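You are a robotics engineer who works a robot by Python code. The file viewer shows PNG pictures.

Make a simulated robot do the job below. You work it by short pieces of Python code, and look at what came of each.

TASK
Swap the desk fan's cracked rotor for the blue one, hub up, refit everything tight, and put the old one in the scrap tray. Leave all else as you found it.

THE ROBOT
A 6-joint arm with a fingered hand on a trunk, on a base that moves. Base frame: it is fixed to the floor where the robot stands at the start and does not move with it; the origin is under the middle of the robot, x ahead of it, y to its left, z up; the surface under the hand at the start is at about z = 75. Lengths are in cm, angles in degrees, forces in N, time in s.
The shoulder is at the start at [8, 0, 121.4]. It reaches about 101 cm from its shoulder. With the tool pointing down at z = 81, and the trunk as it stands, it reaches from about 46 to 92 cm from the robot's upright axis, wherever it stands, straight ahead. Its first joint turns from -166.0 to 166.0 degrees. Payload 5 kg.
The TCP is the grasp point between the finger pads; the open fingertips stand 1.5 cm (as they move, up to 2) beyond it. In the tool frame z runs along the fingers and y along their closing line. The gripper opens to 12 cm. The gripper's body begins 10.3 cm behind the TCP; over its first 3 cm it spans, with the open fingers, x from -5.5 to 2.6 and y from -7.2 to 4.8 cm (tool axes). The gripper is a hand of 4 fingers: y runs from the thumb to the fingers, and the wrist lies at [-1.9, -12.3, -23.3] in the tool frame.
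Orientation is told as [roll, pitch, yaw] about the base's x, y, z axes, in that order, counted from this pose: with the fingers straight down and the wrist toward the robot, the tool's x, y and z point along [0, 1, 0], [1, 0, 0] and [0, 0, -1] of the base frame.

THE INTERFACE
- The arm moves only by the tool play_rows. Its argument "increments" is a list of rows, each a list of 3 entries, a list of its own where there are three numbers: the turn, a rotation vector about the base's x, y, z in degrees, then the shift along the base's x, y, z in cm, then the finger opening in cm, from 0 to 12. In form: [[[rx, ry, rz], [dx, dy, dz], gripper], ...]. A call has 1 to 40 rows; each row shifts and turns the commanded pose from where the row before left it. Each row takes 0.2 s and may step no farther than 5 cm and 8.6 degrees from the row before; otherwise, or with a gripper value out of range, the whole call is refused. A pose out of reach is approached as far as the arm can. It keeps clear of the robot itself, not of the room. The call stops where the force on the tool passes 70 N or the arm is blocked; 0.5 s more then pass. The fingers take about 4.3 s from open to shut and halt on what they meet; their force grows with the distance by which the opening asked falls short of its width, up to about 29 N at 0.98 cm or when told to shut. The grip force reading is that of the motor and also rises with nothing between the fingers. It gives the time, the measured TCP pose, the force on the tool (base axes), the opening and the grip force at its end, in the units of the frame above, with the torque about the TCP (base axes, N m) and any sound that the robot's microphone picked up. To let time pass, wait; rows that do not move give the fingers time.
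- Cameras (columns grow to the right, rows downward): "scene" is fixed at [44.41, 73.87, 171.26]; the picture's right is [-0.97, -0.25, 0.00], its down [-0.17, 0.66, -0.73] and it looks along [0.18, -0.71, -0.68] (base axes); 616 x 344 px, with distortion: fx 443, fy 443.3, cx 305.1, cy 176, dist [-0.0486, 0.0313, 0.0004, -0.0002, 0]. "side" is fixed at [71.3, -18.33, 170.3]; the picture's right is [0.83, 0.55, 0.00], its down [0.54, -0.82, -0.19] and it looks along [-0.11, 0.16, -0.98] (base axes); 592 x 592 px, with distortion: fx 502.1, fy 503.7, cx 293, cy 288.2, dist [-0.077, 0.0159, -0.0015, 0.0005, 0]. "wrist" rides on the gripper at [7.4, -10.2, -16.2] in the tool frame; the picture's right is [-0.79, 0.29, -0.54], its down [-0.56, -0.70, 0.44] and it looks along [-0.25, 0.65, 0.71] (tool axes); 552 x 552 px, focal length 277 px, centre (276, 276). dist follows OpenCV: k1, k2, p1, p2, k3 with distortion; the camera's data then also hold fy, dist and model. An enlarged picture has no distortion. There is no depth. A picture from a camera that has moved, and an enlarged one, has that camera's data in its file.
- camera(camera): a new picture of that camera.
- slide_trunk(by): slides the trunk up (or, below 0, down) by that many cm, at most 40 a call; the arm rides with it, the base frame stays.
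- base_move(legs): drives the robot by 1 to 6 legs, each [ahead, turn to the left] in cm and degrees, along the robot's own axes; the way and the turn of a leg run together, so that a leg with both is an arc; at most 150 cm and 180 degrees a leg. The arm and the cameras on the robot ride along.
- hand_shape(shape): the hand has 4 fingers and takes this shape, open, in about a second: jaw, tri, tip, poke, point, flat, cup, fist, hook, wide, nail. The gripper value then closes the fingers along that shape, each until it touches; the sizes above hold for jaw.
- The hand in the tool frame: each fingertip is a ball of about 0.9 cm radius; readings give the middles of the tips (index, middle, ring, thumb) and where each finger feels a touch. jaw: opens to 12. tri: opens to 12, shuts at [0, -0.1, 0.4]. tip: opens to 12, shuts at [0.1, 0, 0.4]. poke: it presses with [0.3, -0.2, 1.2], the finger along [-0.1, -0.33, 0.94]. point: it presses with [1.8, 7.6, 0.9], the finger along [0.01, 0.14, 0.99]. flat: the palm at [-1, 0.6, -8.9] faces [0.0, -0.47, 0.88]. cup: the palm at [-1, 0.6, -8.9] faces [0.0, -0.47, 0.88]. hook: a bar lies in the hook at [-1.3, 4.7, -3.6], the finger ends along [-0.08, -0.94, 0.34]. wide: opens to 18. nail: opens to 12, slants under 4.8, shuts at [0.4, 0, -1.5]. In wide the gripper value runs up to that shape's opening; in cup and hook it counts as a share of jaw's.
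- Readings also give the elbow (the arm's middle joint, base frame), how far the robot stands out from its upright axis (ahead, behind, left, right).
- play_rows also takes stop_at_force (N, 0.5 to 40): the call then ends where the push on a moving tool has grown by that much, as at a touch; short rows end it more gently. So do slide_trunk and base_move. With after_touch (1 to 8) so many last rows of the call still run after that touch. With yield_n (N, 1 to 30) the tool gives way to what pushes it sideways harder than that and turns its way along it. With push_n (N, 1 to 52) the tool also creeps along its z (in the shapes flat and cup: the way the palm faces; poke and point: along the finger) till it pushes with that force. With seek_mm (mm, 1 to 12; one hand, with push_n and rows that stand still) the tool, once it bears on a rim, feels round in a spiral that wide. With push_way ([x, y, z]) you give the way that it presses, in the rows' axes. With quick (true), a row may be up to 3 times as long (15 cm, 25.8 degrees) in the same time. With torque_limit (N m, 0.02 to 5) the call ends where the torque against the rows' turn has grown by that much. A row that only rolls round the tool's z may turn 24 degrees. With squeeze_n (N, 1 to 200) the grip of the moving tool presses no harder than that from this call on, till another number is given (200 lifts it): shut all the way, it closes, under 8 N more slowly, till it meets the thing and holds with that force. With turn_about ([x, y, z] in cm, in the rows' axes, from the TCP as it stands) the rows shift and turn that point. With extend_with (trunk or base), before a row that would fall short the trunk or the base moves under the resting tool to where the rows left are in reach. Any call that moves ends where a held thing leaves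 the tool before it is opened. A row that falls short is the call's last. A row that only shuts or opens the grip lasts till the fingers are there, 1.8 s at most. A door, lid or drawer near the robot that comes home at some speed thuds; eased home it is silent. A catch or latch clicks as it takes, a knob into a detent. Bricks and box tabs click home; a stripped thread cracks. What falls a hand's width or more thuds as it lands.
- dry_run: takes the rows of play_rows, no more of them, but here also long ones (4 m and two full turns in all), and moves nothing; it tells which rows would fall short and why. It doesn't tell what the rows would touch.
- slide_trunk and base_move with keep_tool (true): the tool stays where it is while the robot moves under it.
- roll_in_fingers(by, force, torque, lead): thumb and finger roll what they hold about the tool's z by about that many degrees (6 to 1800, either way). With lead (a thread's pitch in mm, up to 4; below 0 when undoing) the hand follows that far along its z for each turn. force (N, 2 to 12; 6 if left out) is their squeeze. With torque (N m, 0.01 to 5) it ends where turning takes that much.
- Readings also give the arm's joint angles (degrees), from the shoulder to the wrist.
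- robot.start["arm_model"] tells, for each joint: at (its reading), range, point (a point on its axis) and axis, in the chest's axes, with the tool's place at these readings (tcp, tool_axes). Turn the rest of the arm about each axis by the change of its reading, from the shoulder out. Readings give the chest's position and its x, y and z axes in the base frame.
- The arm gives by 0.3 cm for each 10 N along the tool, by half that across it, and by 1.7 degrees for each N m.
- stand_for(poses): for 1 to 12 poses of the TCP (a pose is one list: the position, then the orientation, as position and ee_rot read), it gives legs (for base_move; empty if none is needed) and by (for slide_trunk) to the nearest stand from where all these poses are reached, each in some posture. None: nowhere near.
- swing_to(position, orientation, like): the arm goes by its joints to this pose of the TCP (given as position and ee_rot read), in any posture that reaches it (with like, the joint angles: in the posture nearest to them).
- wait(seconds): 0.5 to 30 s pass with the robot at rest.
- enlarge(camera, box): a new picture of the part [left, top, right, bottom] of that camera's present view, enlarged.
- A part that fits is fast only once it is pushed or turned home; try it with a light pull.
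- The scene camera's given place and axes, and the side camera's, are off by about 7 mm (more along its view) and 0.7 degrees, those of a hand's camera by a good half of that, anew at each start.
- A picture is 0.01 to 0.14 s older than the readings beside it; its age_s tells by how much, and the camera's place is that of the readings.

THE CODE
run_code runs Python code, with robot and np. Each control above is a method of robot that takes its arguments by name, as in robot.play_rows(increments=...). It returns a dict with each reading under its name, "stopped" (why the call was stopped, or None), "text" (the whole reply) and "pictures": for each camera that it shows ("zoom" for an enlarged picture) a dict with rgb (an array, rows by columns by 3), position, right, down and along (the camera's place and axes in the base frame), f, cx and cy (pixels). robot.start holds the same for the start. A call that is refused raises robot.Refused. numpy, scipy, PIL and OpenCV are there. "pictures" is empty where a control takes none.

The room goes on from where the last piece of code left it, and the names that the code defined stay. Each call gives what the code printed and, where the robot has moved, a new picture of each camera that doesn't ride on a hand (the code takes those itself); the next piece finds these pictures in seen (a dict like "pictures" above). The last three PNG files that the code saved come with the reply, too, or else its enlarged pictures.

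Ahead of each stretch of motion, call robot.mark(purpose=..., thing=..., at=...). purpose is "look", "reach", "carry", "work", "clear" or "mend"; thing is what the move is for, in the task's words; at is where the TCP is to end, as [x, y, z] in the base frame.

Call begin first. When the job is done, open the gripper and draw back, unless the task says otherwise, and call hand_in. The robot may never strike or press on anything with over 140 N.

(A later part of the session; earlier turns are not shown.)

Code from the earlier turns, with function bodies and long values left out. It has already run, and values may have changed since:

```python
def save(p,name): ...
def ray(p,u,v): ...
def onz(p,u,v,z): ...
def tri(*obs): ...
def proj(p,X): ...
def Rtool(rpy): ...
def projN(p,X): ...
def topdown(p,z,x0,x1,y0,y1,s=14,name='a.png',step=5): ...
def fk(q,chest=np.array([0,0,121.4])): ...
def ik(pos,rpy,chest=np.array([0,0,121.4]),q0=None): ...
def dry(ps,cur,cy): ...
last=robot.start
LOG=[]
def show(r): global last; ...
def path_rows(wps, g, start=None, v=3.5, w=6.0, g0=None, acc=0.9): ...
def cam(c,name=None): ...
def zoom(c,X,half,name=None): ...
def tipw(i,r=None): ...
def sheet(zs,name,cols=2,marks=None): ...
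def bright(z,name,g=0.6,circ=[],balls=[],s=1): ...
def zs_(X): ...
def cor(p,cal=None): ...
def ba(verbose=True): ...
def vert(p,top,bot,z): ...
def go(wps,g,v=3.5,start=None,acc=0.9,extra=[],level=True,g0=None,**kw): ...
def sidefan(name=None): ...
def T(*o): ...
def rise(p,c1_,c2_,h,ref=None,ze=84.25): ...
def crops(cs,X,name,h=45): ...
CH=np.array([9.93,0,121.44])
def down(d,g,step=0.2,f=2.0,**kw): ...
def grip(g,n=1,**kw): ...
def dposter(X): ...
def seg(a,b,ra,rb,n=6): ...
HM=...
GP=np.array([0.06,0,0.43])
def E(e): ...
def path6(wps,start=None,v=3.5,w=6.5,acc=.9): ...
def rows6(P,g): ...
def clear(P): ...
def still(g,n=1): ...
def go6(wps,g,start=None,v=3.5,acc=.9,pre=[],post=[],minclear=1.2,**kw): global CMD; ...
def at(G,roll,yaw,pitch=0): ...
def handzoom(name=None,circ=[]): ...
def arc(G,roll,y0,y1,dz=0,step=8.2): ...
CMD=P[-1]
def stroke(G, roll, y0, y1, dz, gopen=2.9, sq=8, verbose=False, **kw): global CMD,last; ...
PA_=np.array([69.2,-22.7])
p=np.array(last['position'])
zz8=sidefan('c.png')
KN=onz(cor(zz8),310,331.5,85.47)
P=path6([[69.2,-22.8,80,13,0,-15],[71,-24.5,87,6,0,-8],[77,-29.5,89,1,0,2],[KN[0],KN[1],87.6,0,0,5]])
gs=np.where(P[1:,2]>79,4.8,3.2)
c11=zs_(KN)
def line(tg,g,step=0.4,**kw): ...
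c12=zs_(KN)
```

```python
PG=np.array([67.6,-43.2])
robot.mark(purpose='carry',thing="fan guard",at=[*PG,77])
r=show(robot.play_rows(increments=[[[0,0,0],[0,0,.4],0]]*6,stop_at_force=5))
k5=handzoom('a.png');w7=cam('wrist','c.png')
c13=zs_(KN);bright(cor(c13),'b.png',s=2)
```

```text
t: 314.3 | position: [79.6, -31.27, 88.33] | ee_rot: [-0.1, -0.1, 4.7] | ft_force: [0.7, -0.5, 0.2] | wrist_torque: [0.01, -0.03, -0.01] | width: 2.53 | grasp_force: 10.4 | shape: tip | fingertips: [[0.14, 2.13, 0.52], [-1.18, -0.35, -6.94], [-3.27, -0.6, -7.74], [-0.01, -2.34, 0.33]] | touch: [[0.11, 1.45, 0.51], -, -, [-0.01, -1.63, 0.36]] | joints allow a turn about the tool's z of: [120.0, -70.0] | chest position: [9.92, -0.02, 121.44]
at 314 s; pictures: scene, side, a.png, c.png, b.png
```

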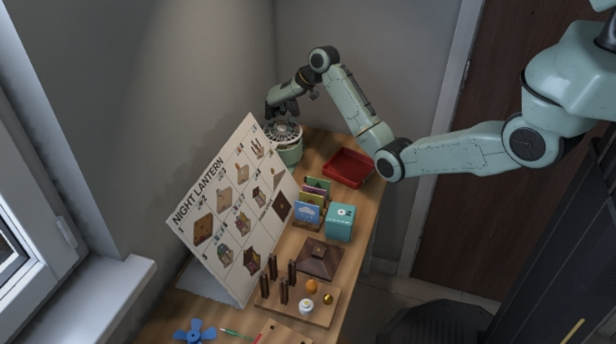

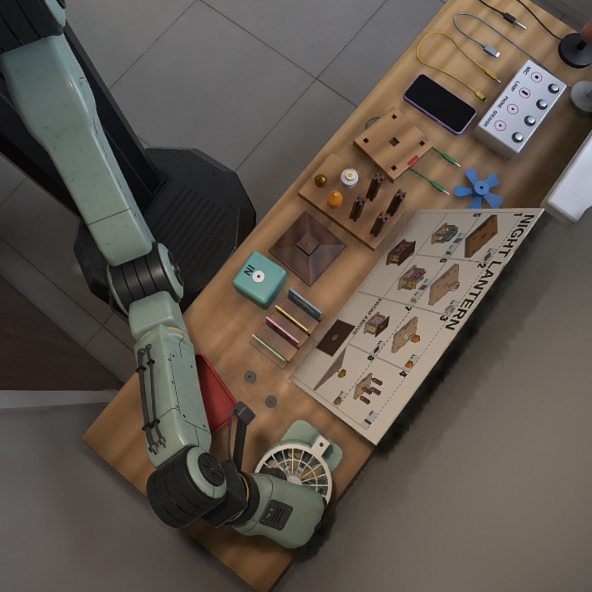

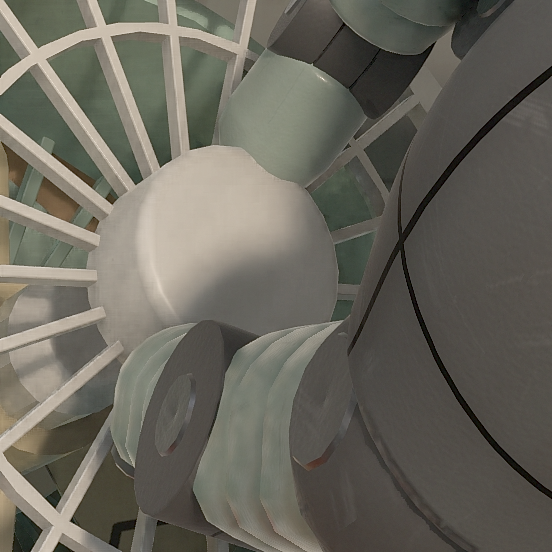

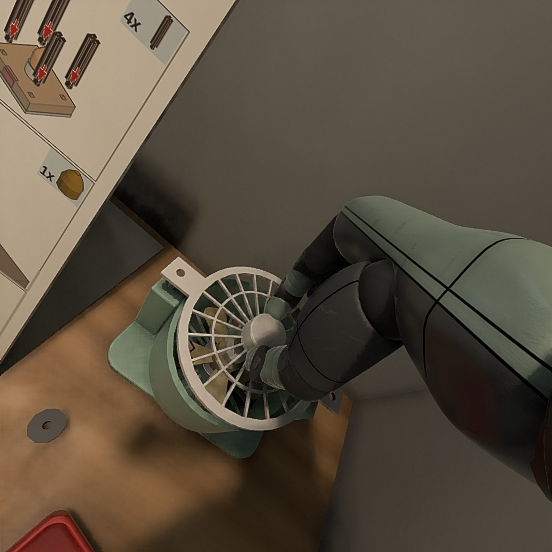

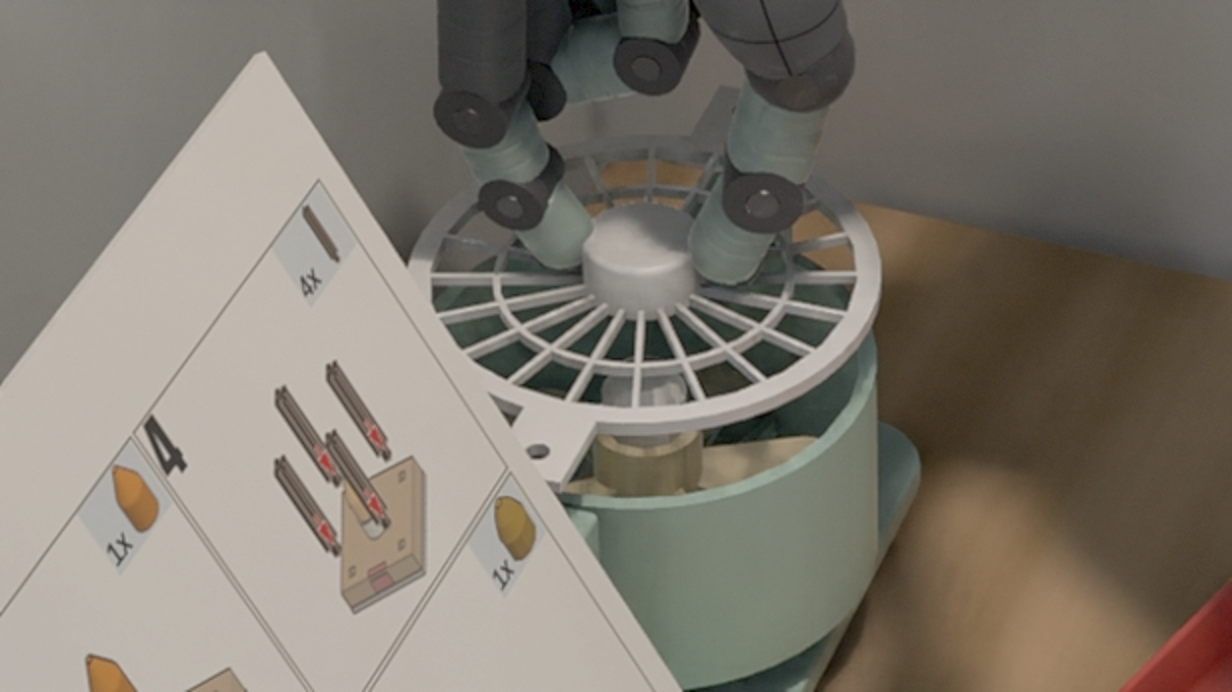

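```python
def wz(u,v,h=46):
    z=robot.enlarge(camera='wrist',box=[int(u-h),int(v-h),int(u+h),int(v+h)])['pictures']['zoom'];z['cam']='wrist';z['tcp']=np.array(last['position']);z['rpy']=np.array(last['ee_rot']);return z
eN1=wz(179,280);eF1=wz(325,396)
go6([[76,-34.5,88.8,0,0,-3],[69.2,-41.6,88.2,0,0,-18],[*PG,84.5,0,0,-20],[*PG,78.6,0,0,-20]],0,v=2.6,acc=.6)
w8=cam('wrist','a.png')
r=down(2.2,0,step=.25,f=2.5)
w9=cam('wrist','b.png');zz9=sidefan('c.png')
```

```text
t: 317.6 | position: [67.58, -43.1, 78.58] | ee_rot: [0.1, 0.3, -19.7] | ft_force: [0.6, -0.4, -0.8] | wrist_torque: [-0.02, -0.02, 0.04] | width: 2.53 | grasp_force: 9.9 | shape: tip | fingertips: [[0.14, 2.13, 0.52], [-1.18, -0.35, -6.94], [-3.27, -0.6, -7.74], [-0.01, -2.34, 0.33]] | touch: [[0.21, 1.41, 0.46], -, -, [-0.04, -1.59, 0.43]] | joints allow a turn about the tool's z of: [140.0, -80.0] | chest position: [9.93, -0.02, 121.44]
t: 319.9 | position: [67.57, -43.08, 77.0] | ee_rot: [0.1, 0.2, -19.7] | ft_force: [-0.1, 0.3, 0.1] | wrist_torque: [-0.03, -0.07, -0.01] | width: 2.55 | grasp_force: 9.5 | shape: tip | fingertips: [[0.14, 2.13, 0.52], [-1.18, -0.35, -6.94], [-3.27, -0.6, -7.74], [-0.01, -2.34, 0.33]] | touch: [[0.2, 1.64, 0.72], -, -, [-0.01, -1.64, 0.37]] | joints allow a turn about the tool's z of: [140.0, -80.0] | chest position: [9.9, -0.0, 121.44] | stopped in row 9: the force on the tool changed by as much as was asked; the commanded pose now lies on the row's line, as far along as the tool got
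at 320 s; pictures: scene, side, a.png, b.png, c.png
```

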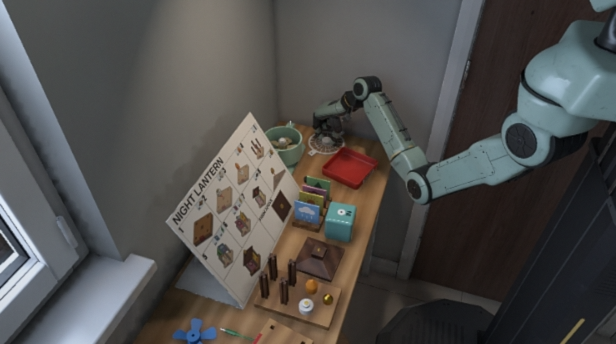

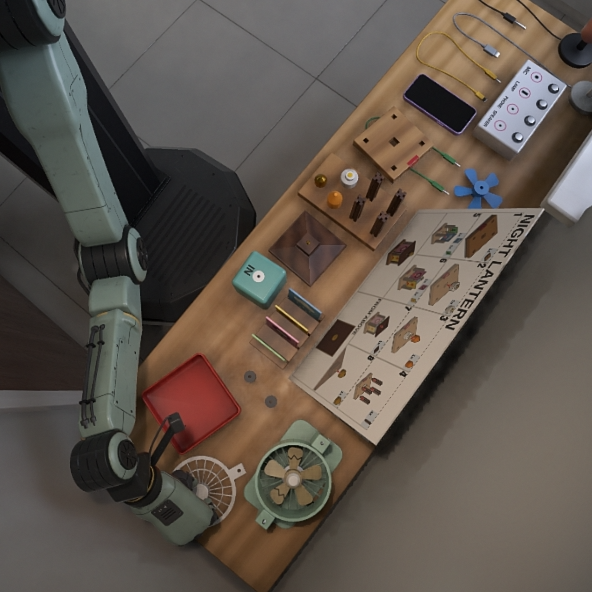

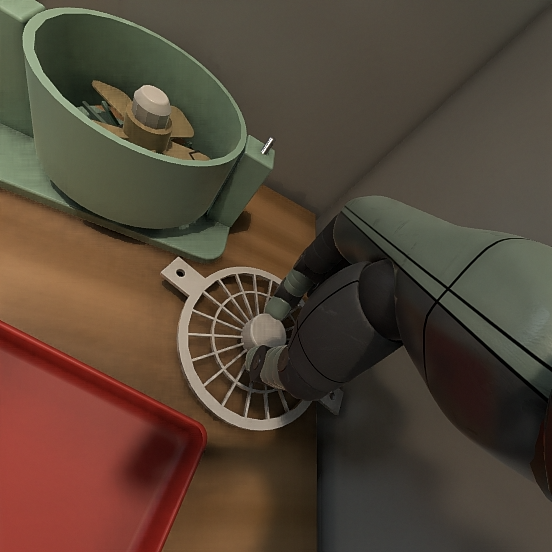

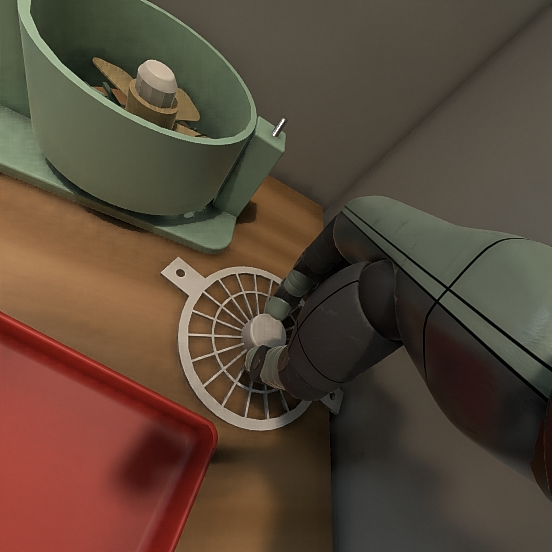

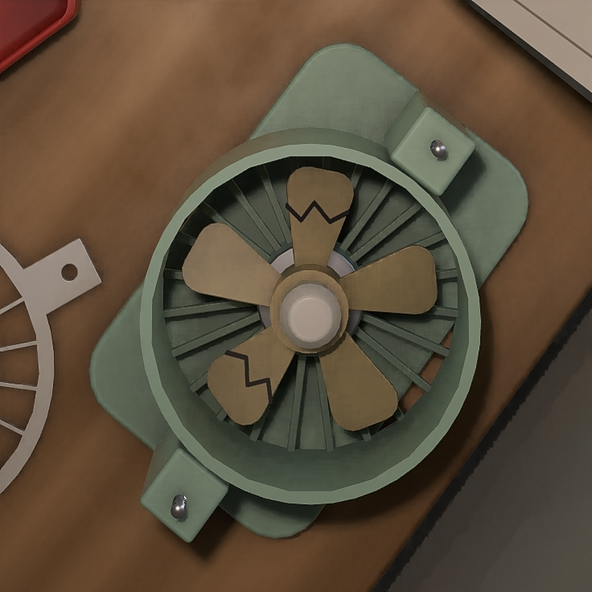

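```python
GUARD1=np.r_[last['position'],last['ee_rot']]
sp1=wz(153,95);bright(sp1,'a.png',s=2,g=.8)
sp2=zs_([79.5,-31,82]);bright(sp2,'b.png',s=2,g=.8)
sp3=robot.enlarge(camera='side',box=[263,450,323,510])['pictures']['zoom'];sp3['cam']='side';bright(sp3,'c.png',g=.8)
st1=wz(270,135)
```

```text
at 320 s; pictures: a.png, b.png, c.png
```

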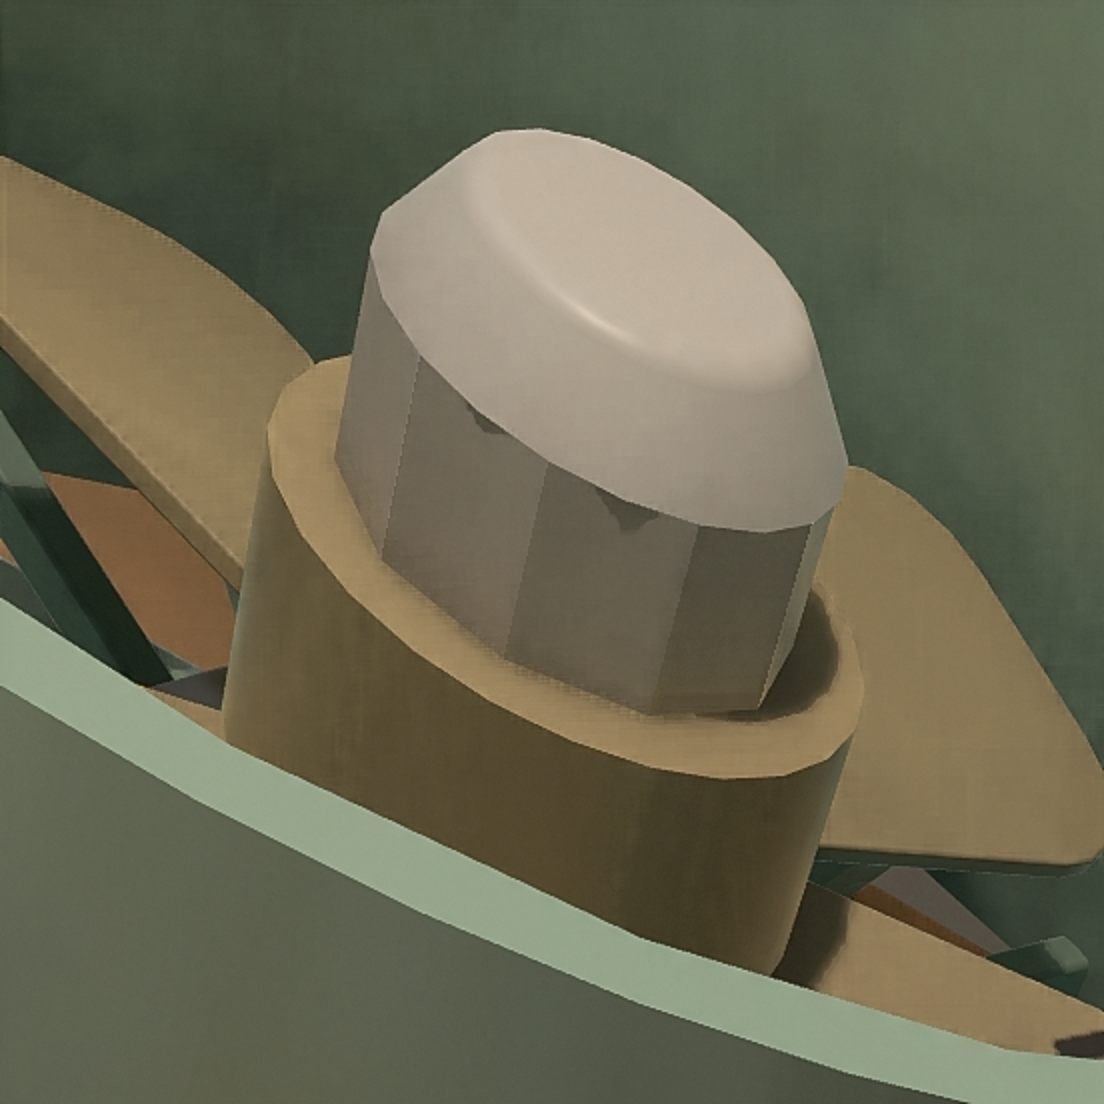

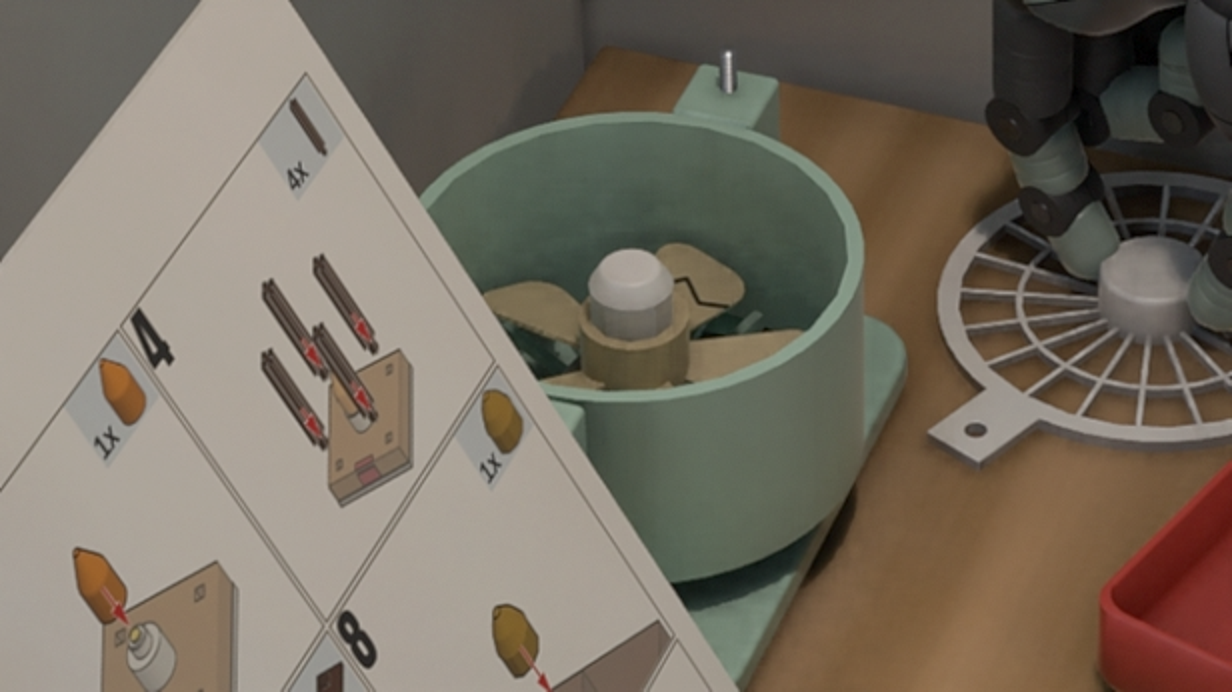

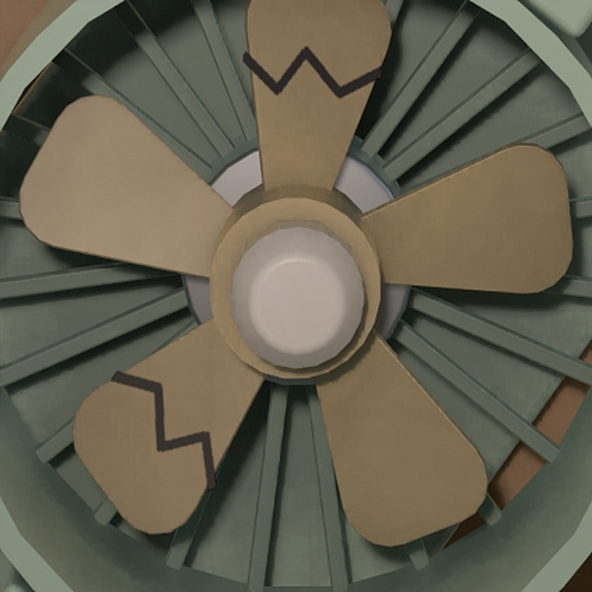

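```python
SPT=T((sp1,322,128),(sp2,315.5,134),(sp3,298,305));HUB=T((sp1,283,282),(sp3,297,288),(sp2,317,159.5));SH=T((sp1,305,178),(sp3,298,297))
print(SPT,SH,HUB)
print('far stud tip',T((sp2,363.7,27.5),(zz9,179,510),(w9,283,120)))
print(vert(sp1,(274,231),(253,328),SH[0][2]),vert(sp1,(348.5,262),(325,356),SH[0][2]))
bright(cor(sp1),'a.png',s=2,g=.8,circ=[(SH[0],1.2),(HUB[0],1.5),(SPT[0],.8)])
G=np.array([79.55,-31.0,81.7])
for th in (0,):
    out=[]
    for ps in range(-90,61,10):
        Rm=Rtool([th,0,ps]);tcp=G-Rm@GP;X=tcp+HM[:,:3]@Rm.T
        d=(dposter(X)-HM[:,3]).min();q,e,_=ik(tcp,[th,0,ps],CH,q0=[30,50,0,60,0,-75,0])
        out.append('%d:%.1f(%d,%d,y%.0f)'%(ps,d,q[3],q[5],(X[:,1]-HM[:,3]).min()))
    print(th,' '.join(out))
print(onz(cor(zz9),153,325,84),onz(cor(zz9),468,325,84))
```

```text
(array([ 79.55, -31.  ,  83.55]), [0.02, 0.04, 0.03]) (array([ 79.56, -30.97,  83.02]), [0.02, 0.02]) (array([ 79.55, -31.  ,  81.82]), [0.04, 0.05, 0.07])
far stud tip (array([ 79.06, -38.73,  85.24]), [0.08, 0.09, 0.08])
(array([ 78.4 , -30.91,  83.02]), array([1.07]), array([-1.7, -0.4])) (array([ 78.59, -31.58,  83.02]), array([1.08]), array([-2.06, -0.57]))
0 -90:-1.4(73,-100,y-37) -80:-2.2(78,-97,y-37) -70:-2.8(83,-94,y-38) -60:-0.9(86,-91,y-38) -50:1.1(88,-88,y-38) -40:3.1(89,-87,y-38) -30:5.0(89,-86,y-38) -20:6.9(87,-86,y-38) -10:8.8(85,-86,y-38) 0:9.9(82,-88,y-39) 10:9.7(78,-90,y-41) 20:9.1(72,-92,y-43) 30:8.5(66,-94,y-45) 40:7.9(58,-97,y-46) 50:7.5(49,-99,y-48) 60:7.2(38,-100,y-49)
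[ 74.77 -34.37  84.  ] [ 84.52 -27.87  84.  ]
at 320 s; pictures: a.png
```

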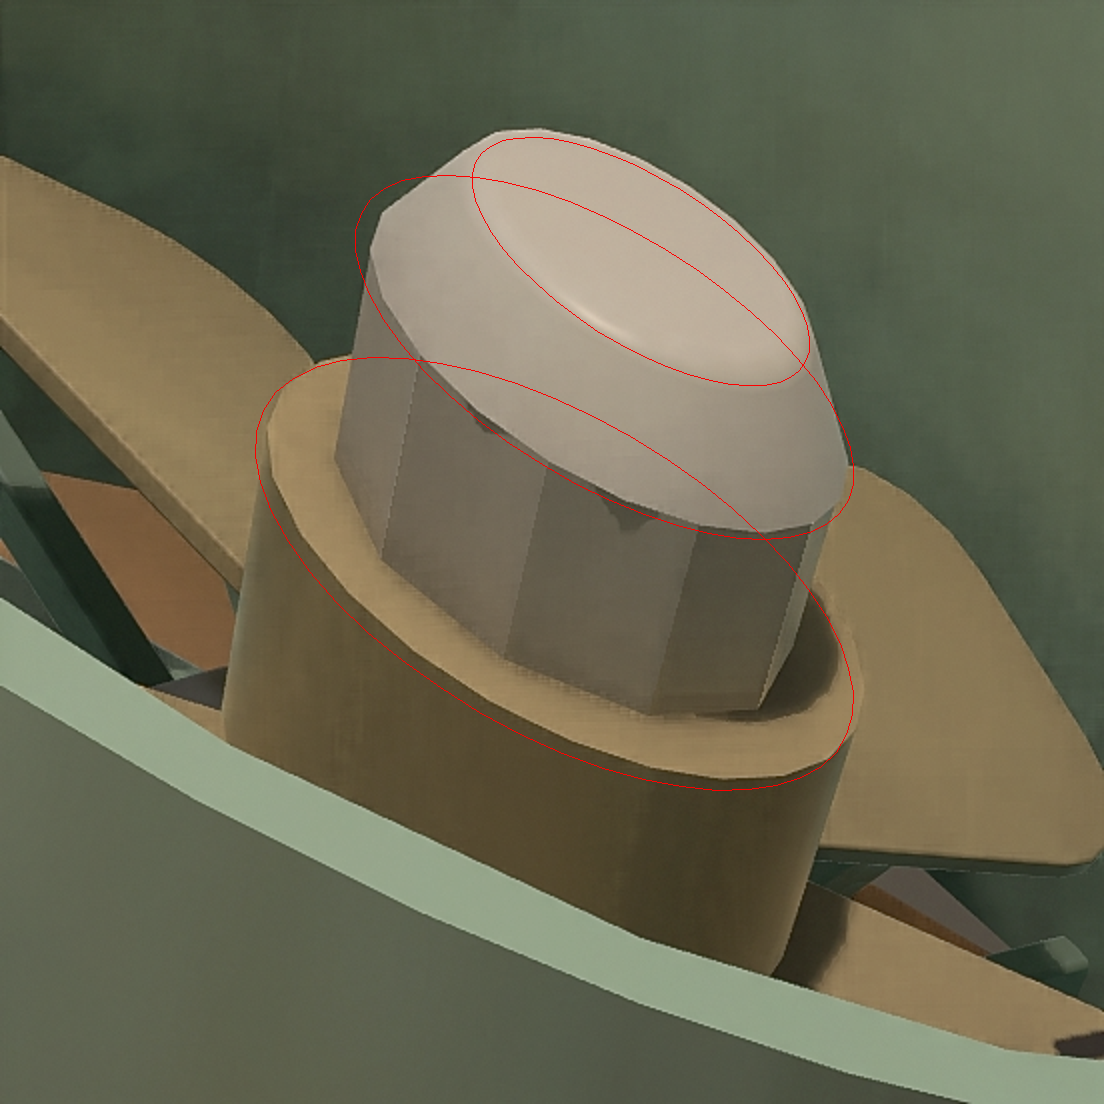

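```python
GS=np.array([79.55,-31.0,82.85])
robot.mark(purpose='clear',thing="fan guard",at=last['position'])
grip(4.2)
wg1=cam('wrist')
tg=at(GS,0,-42)
robot.mark(purpose='reach',thing="rotor's spinner nut",at=tg[:3].tolist())
go6([[67.6,-43,81,0,0,-20],[70.5,-40,87.5,0,0,-25],[77.5,-33,88.5,0,0,-38],at(GS+[0,0,2.6],0,-42)],3.6)
s4=handzoom('a.png',[(SH[0],1.17),(SPT[0],.8)])
zg=robot.enlarge(camera='side',box=[140,430,260,550])['pictures']['zoom'];zg['cam']='side';save(zg,'b.png')
```

```text
t: 321.6 | position: [67.58, -43.09, 77.01] | ee_rot: [0.1, 0.2, -19.7] | ft_force: [0.0, -0.1, 1.5] | mean force: [-0.12, 0.02, 0.99] | wrist_torque: [-0.02, -0.03, -0.03] | width: 4.29 | grasp_force: 0.0 | shape: tip | fingertips: [[0.0, 3.17, 0.51], [-1.23, -0.57, -5.59], [-3.33, -0.77, -6.6], [-0.03, -3.12, 0.43]] | touch: [[0.26, 3.5, 1.57], -, -, -] | joints allow a turn about the tool's z of: [140.0, -80.0] | chest position: [9.92, -0.01, 121.45]
t: 324.3 | position: [79.5, -30.93, 85.82] | ee_rot: [-0.3, -0.2, -42.2] | ft_force: [-0.5, 0.3, 0.1] | wrist_torque: [-0.01, 0.0, 0.0] | width: 3.39 | grasp_force: 0.0 | shape: tip | fingertips: [[0.07, 2.69, 0.5], [-1.08, -0.36, -5.59], [-3.34, -0.78, -6.54], [0.0, -2.85, 0.44]] | joints allow a turn about the tool's z of: [80.0, -110.0] | chest position: [9.93, -0.0, 121.44]
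at 324 s; pictures: scene, side, a.png, b.png
```

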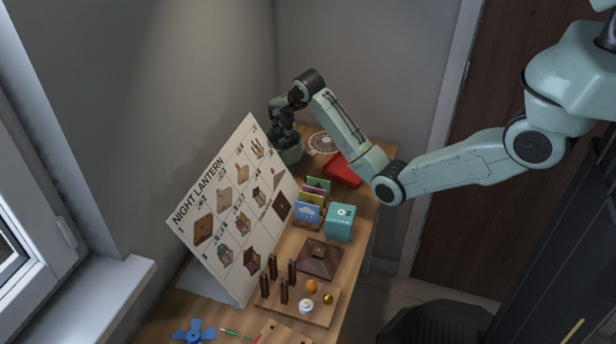

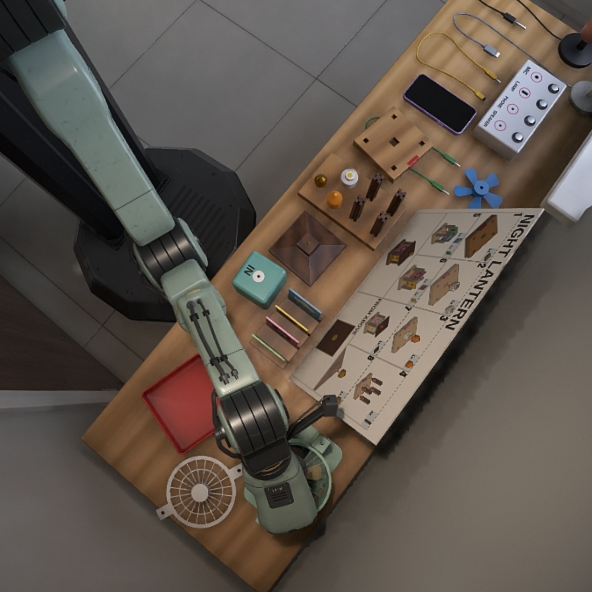

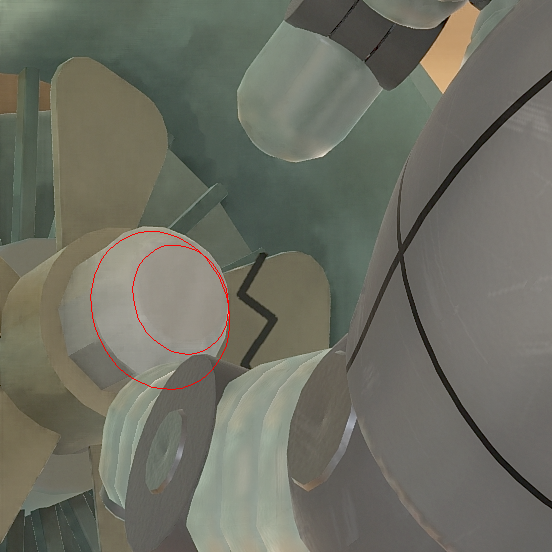

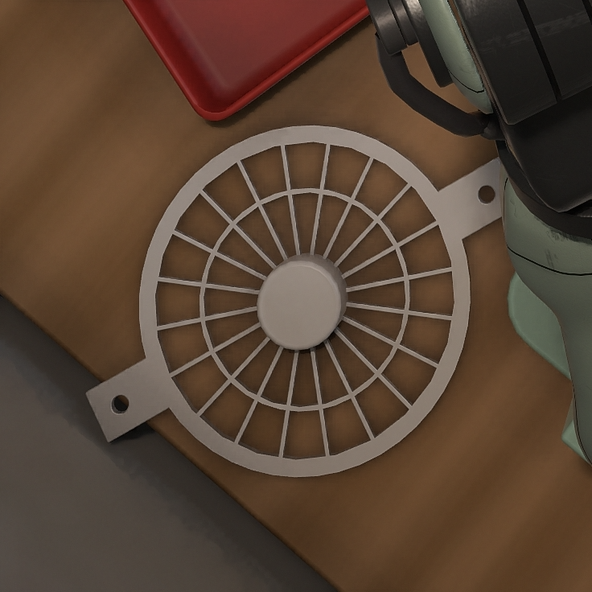

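```python
GS=np.array([79.6,-31.0,82.85])
line(at(GS,0,-42),3.1,step=.5,stop_at_force=3)
robot.mark(purpose='work',thing="rotor's spinner nut",at=(GS+[0,0,.7]).tolist())
grip(0,squeeze_n=8)
s5=handzoom('a.png',[(SH[0],1.17)])
r=show(robot.play_rows(increments=[[[0,0,5],[0,0,0],0]]*6,torque_limit=0.15))
s6=handzoom('b.png',[(SH[0],1.17)]);zz10=sidefan('c.png')
```

```text
t: 325.9 | position: [79.65, -31.17, 83.28] | ee_rot: [-0.1, 0.2, -42.1] | ft_force: [0.7, 0.0, 0.5] | wrist_torque: [0.01, -0.01, -0.01] | width: 3.02 | grasp_force: 0.1 | shape: tip | fingertips: [[0.06, 2.43, 0.61], [-1.2, -0.37, -5.44], [-3.34, -0.78, -6.54], [-0.01, -2.62, 0.5]] | joints allow a turn about the tool's z of: [100.0, -110.0] | chest position: [9.93, -0.01, 121.44]
t: 327.4 | position: [79.62, -31.16, 83.28] | ee_rot: [-0.1, 0.2, -42.1] | ft_force: [0.0, -0.3, -0.5] | mean force: [-0.07, -0.14, 0.42] | wrist_torque: [0.0, 0.01, 0.01] | width: 1.72 | grasp_force: 7.9 | shape: tip | fingertips: [[0.22, 1.67, 0.53], [-1.18, -0.39, -6.31], [-3.27, -0.78, -7.12], [-0.04, -2.03, 0.39]] | touch: [[0.07, 1.12, 0.44], -, -, [0.0, -1.16, 0.35]] | joints allow a turn about the tool's z of: [100.0, -110.0] | chest position: [9.91, -0.01, 121.44]
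t: 329.1 | position: [79.72, -31.13, 83.38] | ee_rot: [0.2, 0.2, -12.1] | ft_force: [0.0, 3.2, 1.7] | wrist_torque: [0.04, 0.02, -0.15] | width: 1.62 | grasp_force: 8.0 | shape: tip | fingertips: [[0.13, 1.64, 0.5], [-1.04, -0.24, -6.92], [-3.31, -0.41, -7.78], [0.28, -1.87, 0.35]] | touch: [[0.08, 1.13, 0.51], -, -, [0.12, -1.23, 0.43]] | joints allow a turn about the tool's z of: [130.0, -80.0] | chest position: [9.92, 0.02, 121.45]
at 329 s; pictures: scene, side, a.png, b.png, c.png
```

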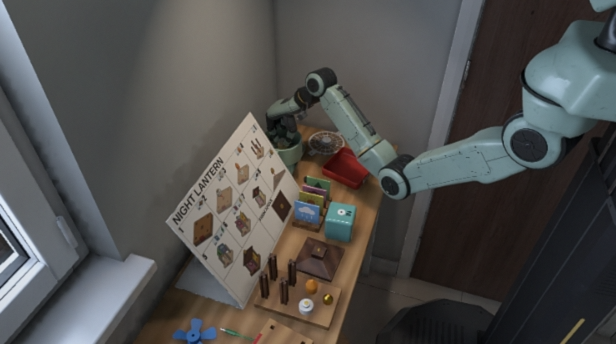

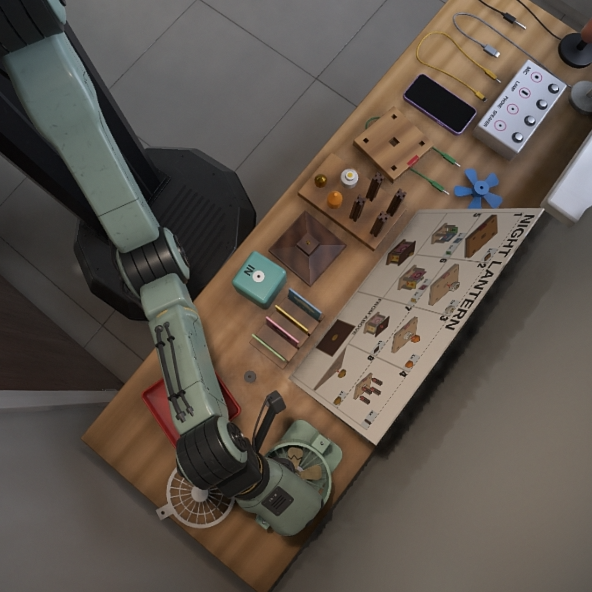

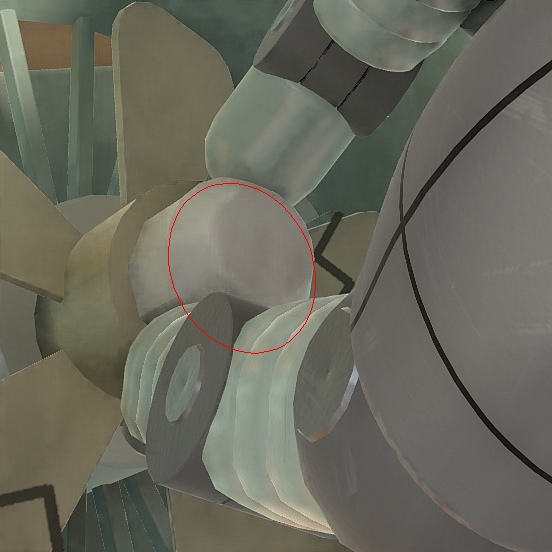

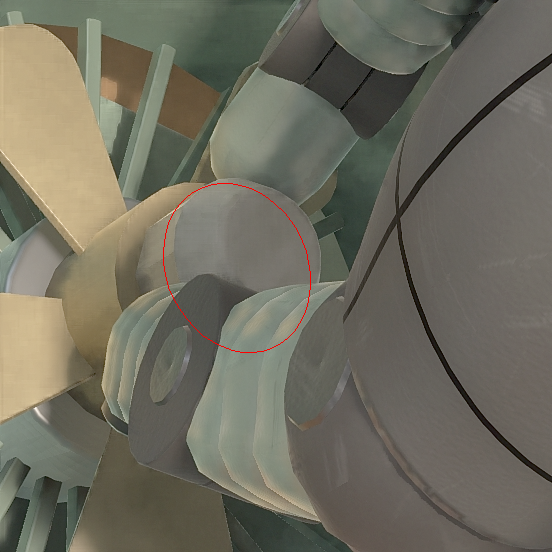

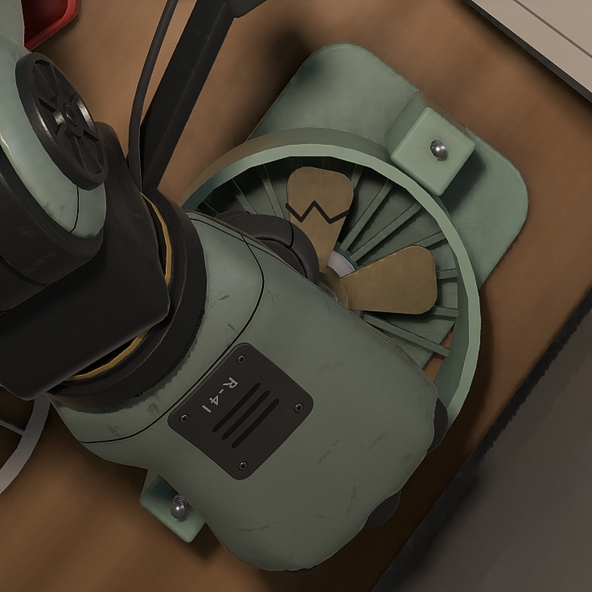

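```python
def turnrows(a,g,step,dz=0):
    n=int(np.ceil(abs(a)/step));return [[[0,0,a/n],[0,0,dz/n],float(g)]]*n
r=show(robot.play_rows(increments=still(2.9)+turnrows(60,2.9,8.6)+still(0),squeeze_n=8))
s7=handzoom('a.png',[(SH[0],1.17)])
r=show(robot.play_rows(increments=turnrows(-90,0,6),torque_limit=0.2))
s8=handzoom('b.png',[(SH[0],1.17)]);zz10=sidefan('c.png')
```

```text
t: 333.4 | position: [79.6, -31.14, 83.17] | ee_rot: [0.1, -0.1, 47.9] | ft_force: [0.6, 1.2, -0.6] | wrist_torque: [0.0, 0.02, 0.0] | width: 1.7 | grasp_force: 8.1 | shape: tip | fingertips: [[0.25, 1.78, 0.53], [-1.09, -0.44, -6.34], [-3.34, -0.74, -7.22], [0.0, -1.93, 0.34]] | touch: [[0.13, 1.23, 0.36], -, -, [-0.03, -1.09, 0.36]] | joints allow a turn about the tool's z of: [190.0, -20.0] | chest position: [9.96, -0.01, 121.44]
t: 336.8 | position: [79.48, -31.36, 83.37] | ee_rot: [0.3, 0.2, -42.1] | ft_force: [-2.5, -1.9, 0.4] | wrist_torque: [-0.04, 0.0, 0.14] | width: 1.64 | grasp_force: 8.2 | shape: tip | fingertips: [[0.13, 1.65, 0.43], [-1.15, -0.28, -6.9], [-3.33, -0.5, -7.7], [-0.42, -1.9, 0.3]] | touch: [[0.23, 1.08, 0.5], -, -, [-0.09, -1.19, 0.39]] | joints allow a turn about the tool's z of: [100.0, -110.0] | chest position: [9.92, -0.04, 121.44]
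at 337 s; pictures: scene, side, a.png, b.png, c.png
```

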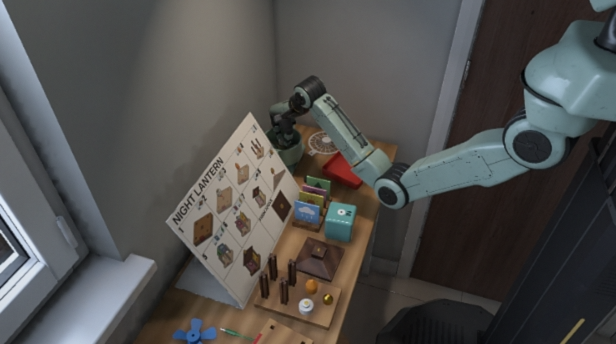

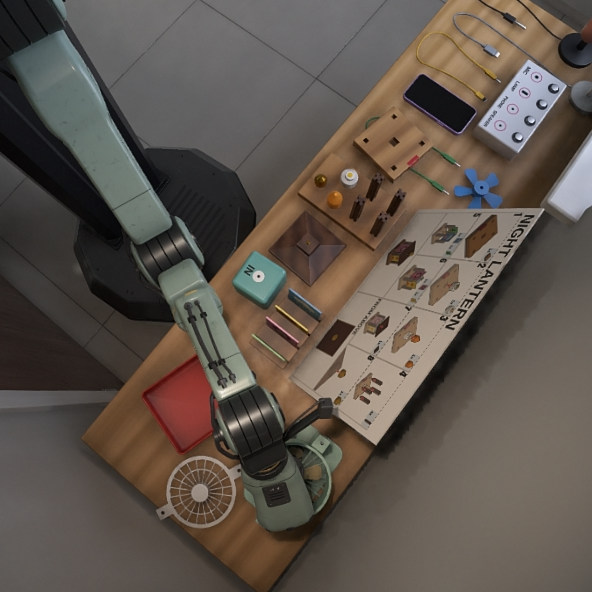

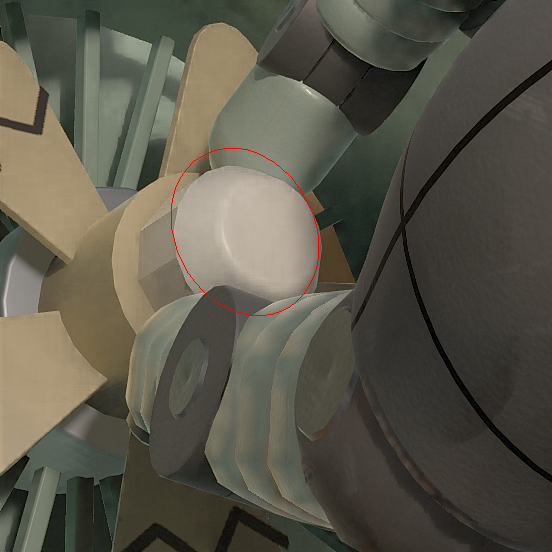

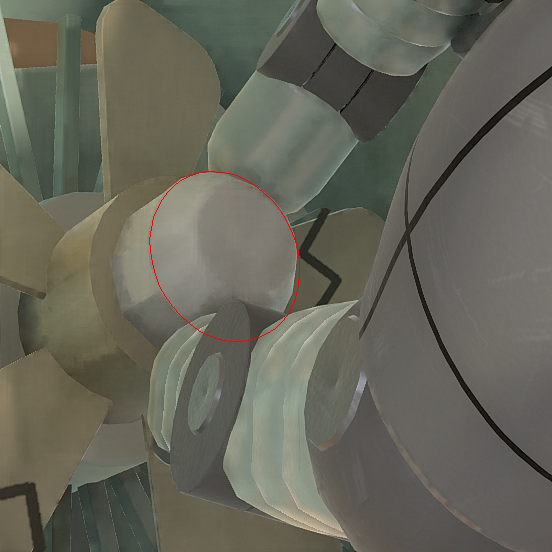

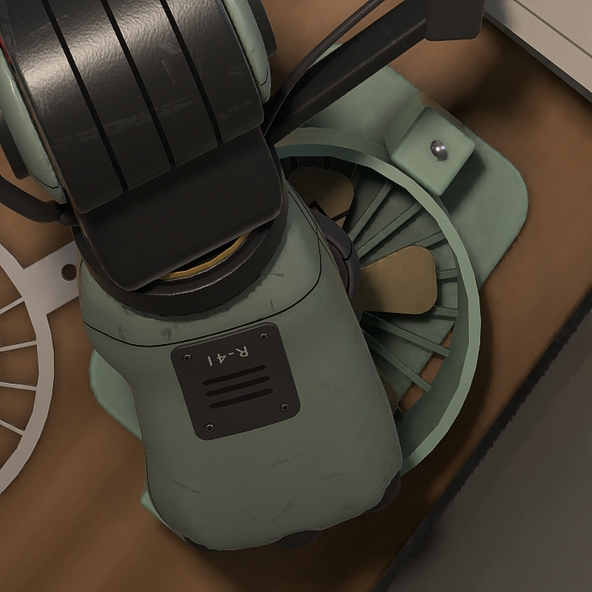

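```python
GS=np.array([79.58,-31.0,82.8])
s=np.r_[last['position'],last['ee_rot']]
r=show(robot.play_rows(increments=still(2.9)+rows6(np.linspace(s,at(GS,0,-42),3),2.9)+still(0),squeeze_n=14))
s9=handzoom('a.png',[(SH[0],1.17)])
r=show(robot.play_rows(increments=turnrows(45,0,5),torque_limit=0.3))
s10=handzoom('b.png',[(SH[0],1.17)]);zz10=sidefan('c.png')
```

```text
t: 340.2 | position: [79.69, -30.9, 83.1] | ee_rot: [-0.1, -0.2, -42.1] | ft_force: [2.0, -1.3, -0.3] | wrist_torque: [-0.01, 0.0, 0.01] | width: 1.56 | grasp_force: 14.3 | shape: tip | fingertips: [[0.21, 1.68, 0.42], [-1.05, -0.36, -6.48], [-3.26, -0.84, -7.34], [-0.03, -1.81, 0.28]] | touch: [[0.14, 1.12, 0.36], -, -, [-0.05, -1.13, 0.28]] | joints allow a turn about the tool's z of: [100.0, -110.0] | chest position: [9.95, -0.03, 121.44]
t: 342.5 | position: [79.63, -30.79, 83.11] | ee_rot: [-0.1, -0.2, 3.2] | ft_force: [-1.8, 1.3, 0.8] | wrist_torque: [0.04, 0.01, -0.04] | width: 1.51 | grasp_force: 14.5 | shape: tip | fingertips: [[0.31, 1.6, 0.51], [-1.21, -0.19, -7.01], [-3.28, -0.5, -7.8], [-0.07, -1.87, 0.28]] | touch: [[0.04, 0.93, 0.37], -, -, [-0.11, -1.12, 0.27]] | joints allow a turn about the tool's z of: [140.0, -60.0] | chest position: [9.9, -0.0, 121.44]
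at 342 s; pictures: scene, side, a.png, b.png, c.png
```

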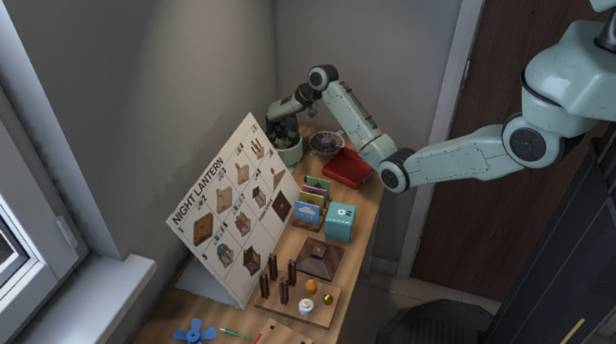

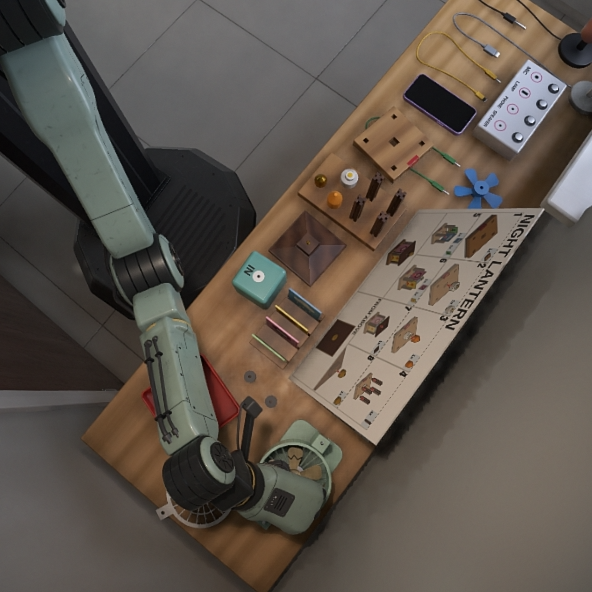

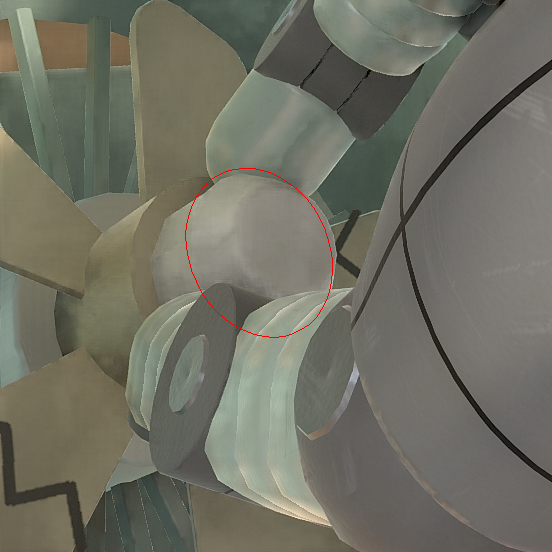

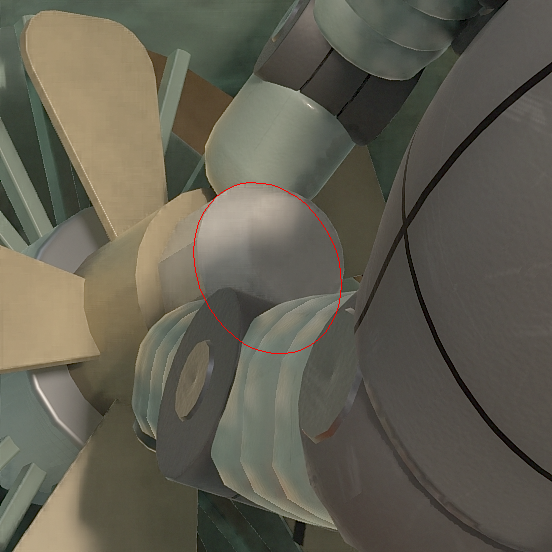

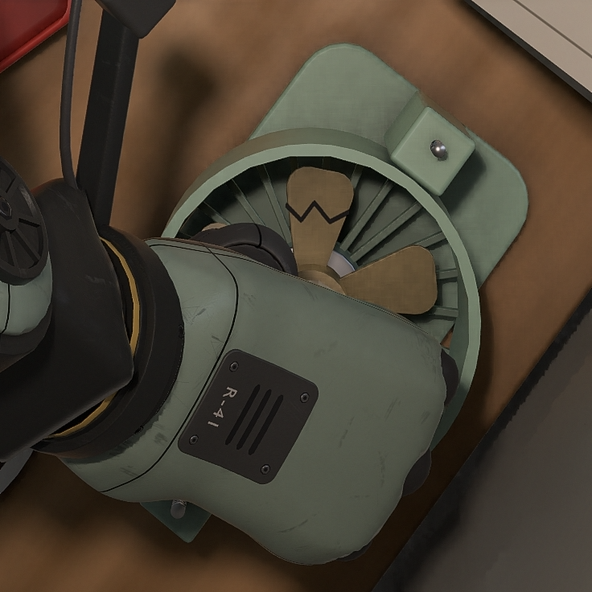

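```python
def rnd(P):
    P=np.array(P);P[:,:3]=np.round(P[:,:3],2);return P
def pose(): return np.r_[last['position'],last['ee_rot']]
def stroke(G,roll,y0,y1,dz,gopen=2.9,sq=8,gain=.5,step=8.3,**kw):
    global CMD,last
    err=pose()-CMD;err[:3]*=gain;err[3:5]*=.3
    Pb=arc(G,roll,CMD[5]+err[5],y0,step=8.3);d=CMD+err-Pb[0]
    Pb=Pb+np.linspace(1,0,len(Pb))[:,None]*d
    Pf=arc(G,roll,y0,y1,dz,step=step)
    assert min(clear(Pb),clear(Pf))>1.4
    r=robot.play_rows(increments=still(gopen)+rows6(rnd(Pb),gopen)+still(0)+rows6(rnd(Pf),0),squeeze_n=sq,**kw)
    CMD=Pf[-1].copy();last=r;LOG.append(r)
    print(r['t'],r['position'],r['ee_rot'],r['ft_force'],r['wrist_torque'],r['width'],r['grasp_force'],r.get('touch'),r['stopped'],r.get('sound',''))
    return r
P=np.linspace(pose(),at(GS,0,48),7);CMD=P[-1].copy()
show(robot.play_rows(increments=rows6(rnd(P),0),squeeze_n=8))
CS=[zs_([79.5,-31,82])];HZ=[handzoom()]
for i in range(8):
    r=stroke(GS,0,-42,48,0.025);GS[2]+=.02
    CS.append(zs_([79.5,-31,82]));HZ.append(handzoom())
    if r['stopped'] or r['width']<1.3: break
crops(CS[::3]+CS[-1:],[79.55,-31,82.5],'a.png');bright(HZ[0],'b.png');bright(HZ[-1],'c.png')
```

```text
t: 344.1 | position: [79.59, -31.07, 83.1] | ee_rot: [-0.1, -0.1, 47.9] | ft_force: [-3.2, 3.5, 0.0] | wrist_torque: [0.0, 0.03, 0.01] | width: 1.75 | grasp_force: 7.5 | shape: tip | fingertips: [[0.29, 1.74, 0.48], [-1.21, -0.19, -7.01], [-3.28, -0.5, -7.8], [-0.01, -1.93, 0.27]] | touch: [[0.12, 1.07, 0.31], -, -, [-0.07, -1.19, 0.35]] | joints allow a turn about the tool's z of: [180.0, -20.0] | chest position: [9.96, -0.02, 121.44]
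351.4 [79.67, -31.17, 83.44] [-0.2, 0.2, 48.2] [-1.1, -2.1, 0.6] [-0.03, 0.01, -0.04] 1.93 7.7 [[0.07, 1.22, 0.4], None, None, [0.06, -1.13, 0.39]] None 
358.6 [79.73, -31.06, 83.32] [0.0, 0.2, 47.7] [1.7, -3.0, -0.5] [-0.07, 0.01, 0.01] 1.78 8.0 [[0.21, 1.04, 0.36], None, None, [0.0, -1.17, 0.3]] None 
365.8 [79.7, -31.14, 83.28] [-0.1, -0.1, 48.4] [1.5, -4.7, -0.9] [-0.06, 0.02, -0.02] 1.92 7.1 [[0.11, 1.24, 0.15], None, None, [-0.04, -1.08, 0.18]] None 
373.5 [79.5, -31.11, 83.26] [-0.3, -0.2, 48.0] [2.1, -4.5, 0.6] [-0.04, 0.02, -0.04] 1.81 7.8 [[0.1, 1.38, 0.34], None, None, [0.07, -0.91, 0.25]] None 
380.9 [79.7, -31.09, 83.29] [-0.2, -0.1, 47.9] [1.5, -3.2, 0.6] [-0.02, 0.0, -0.04] 2.01 7.5 [[0.11, 1.17, 0.29], None, None, [0.03, -1.14, 0.28]] None 
388.2 [79.64, -30.99, 83.44] [0.1, 0.0, 48.1] [2.8, -4.0, 0.3] [-0.04, 0.03, 0.0] 1.52 8.5 [[0.12, 1.17, 0.33], None, None, [-0.01, -0.98, 0.31]] None 
396.2 [79.6, -31.12, 83.52] [0.3, -0.3, 47.6] [0.9, -3.8, -0.3] [-0.03, 0.01, -0.01] 1.99 8.3 [[0.07, 1.23, 0.14], None, None, [-0.05, -1.01, 0.21]] None 
403.4 [79.63, -31.01, 83.38] [-0.1, -0.1, 48.3] [2.5, -2.7, -0.3] [0.01, -0.01, 0.02] 1.68 7.7 [[0.09, 1.14, 0.39], None, None, [0.05, -1.12, 0.18]] None
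at 403 s; pictures: scene, side, a.png, b.png, c.png
```

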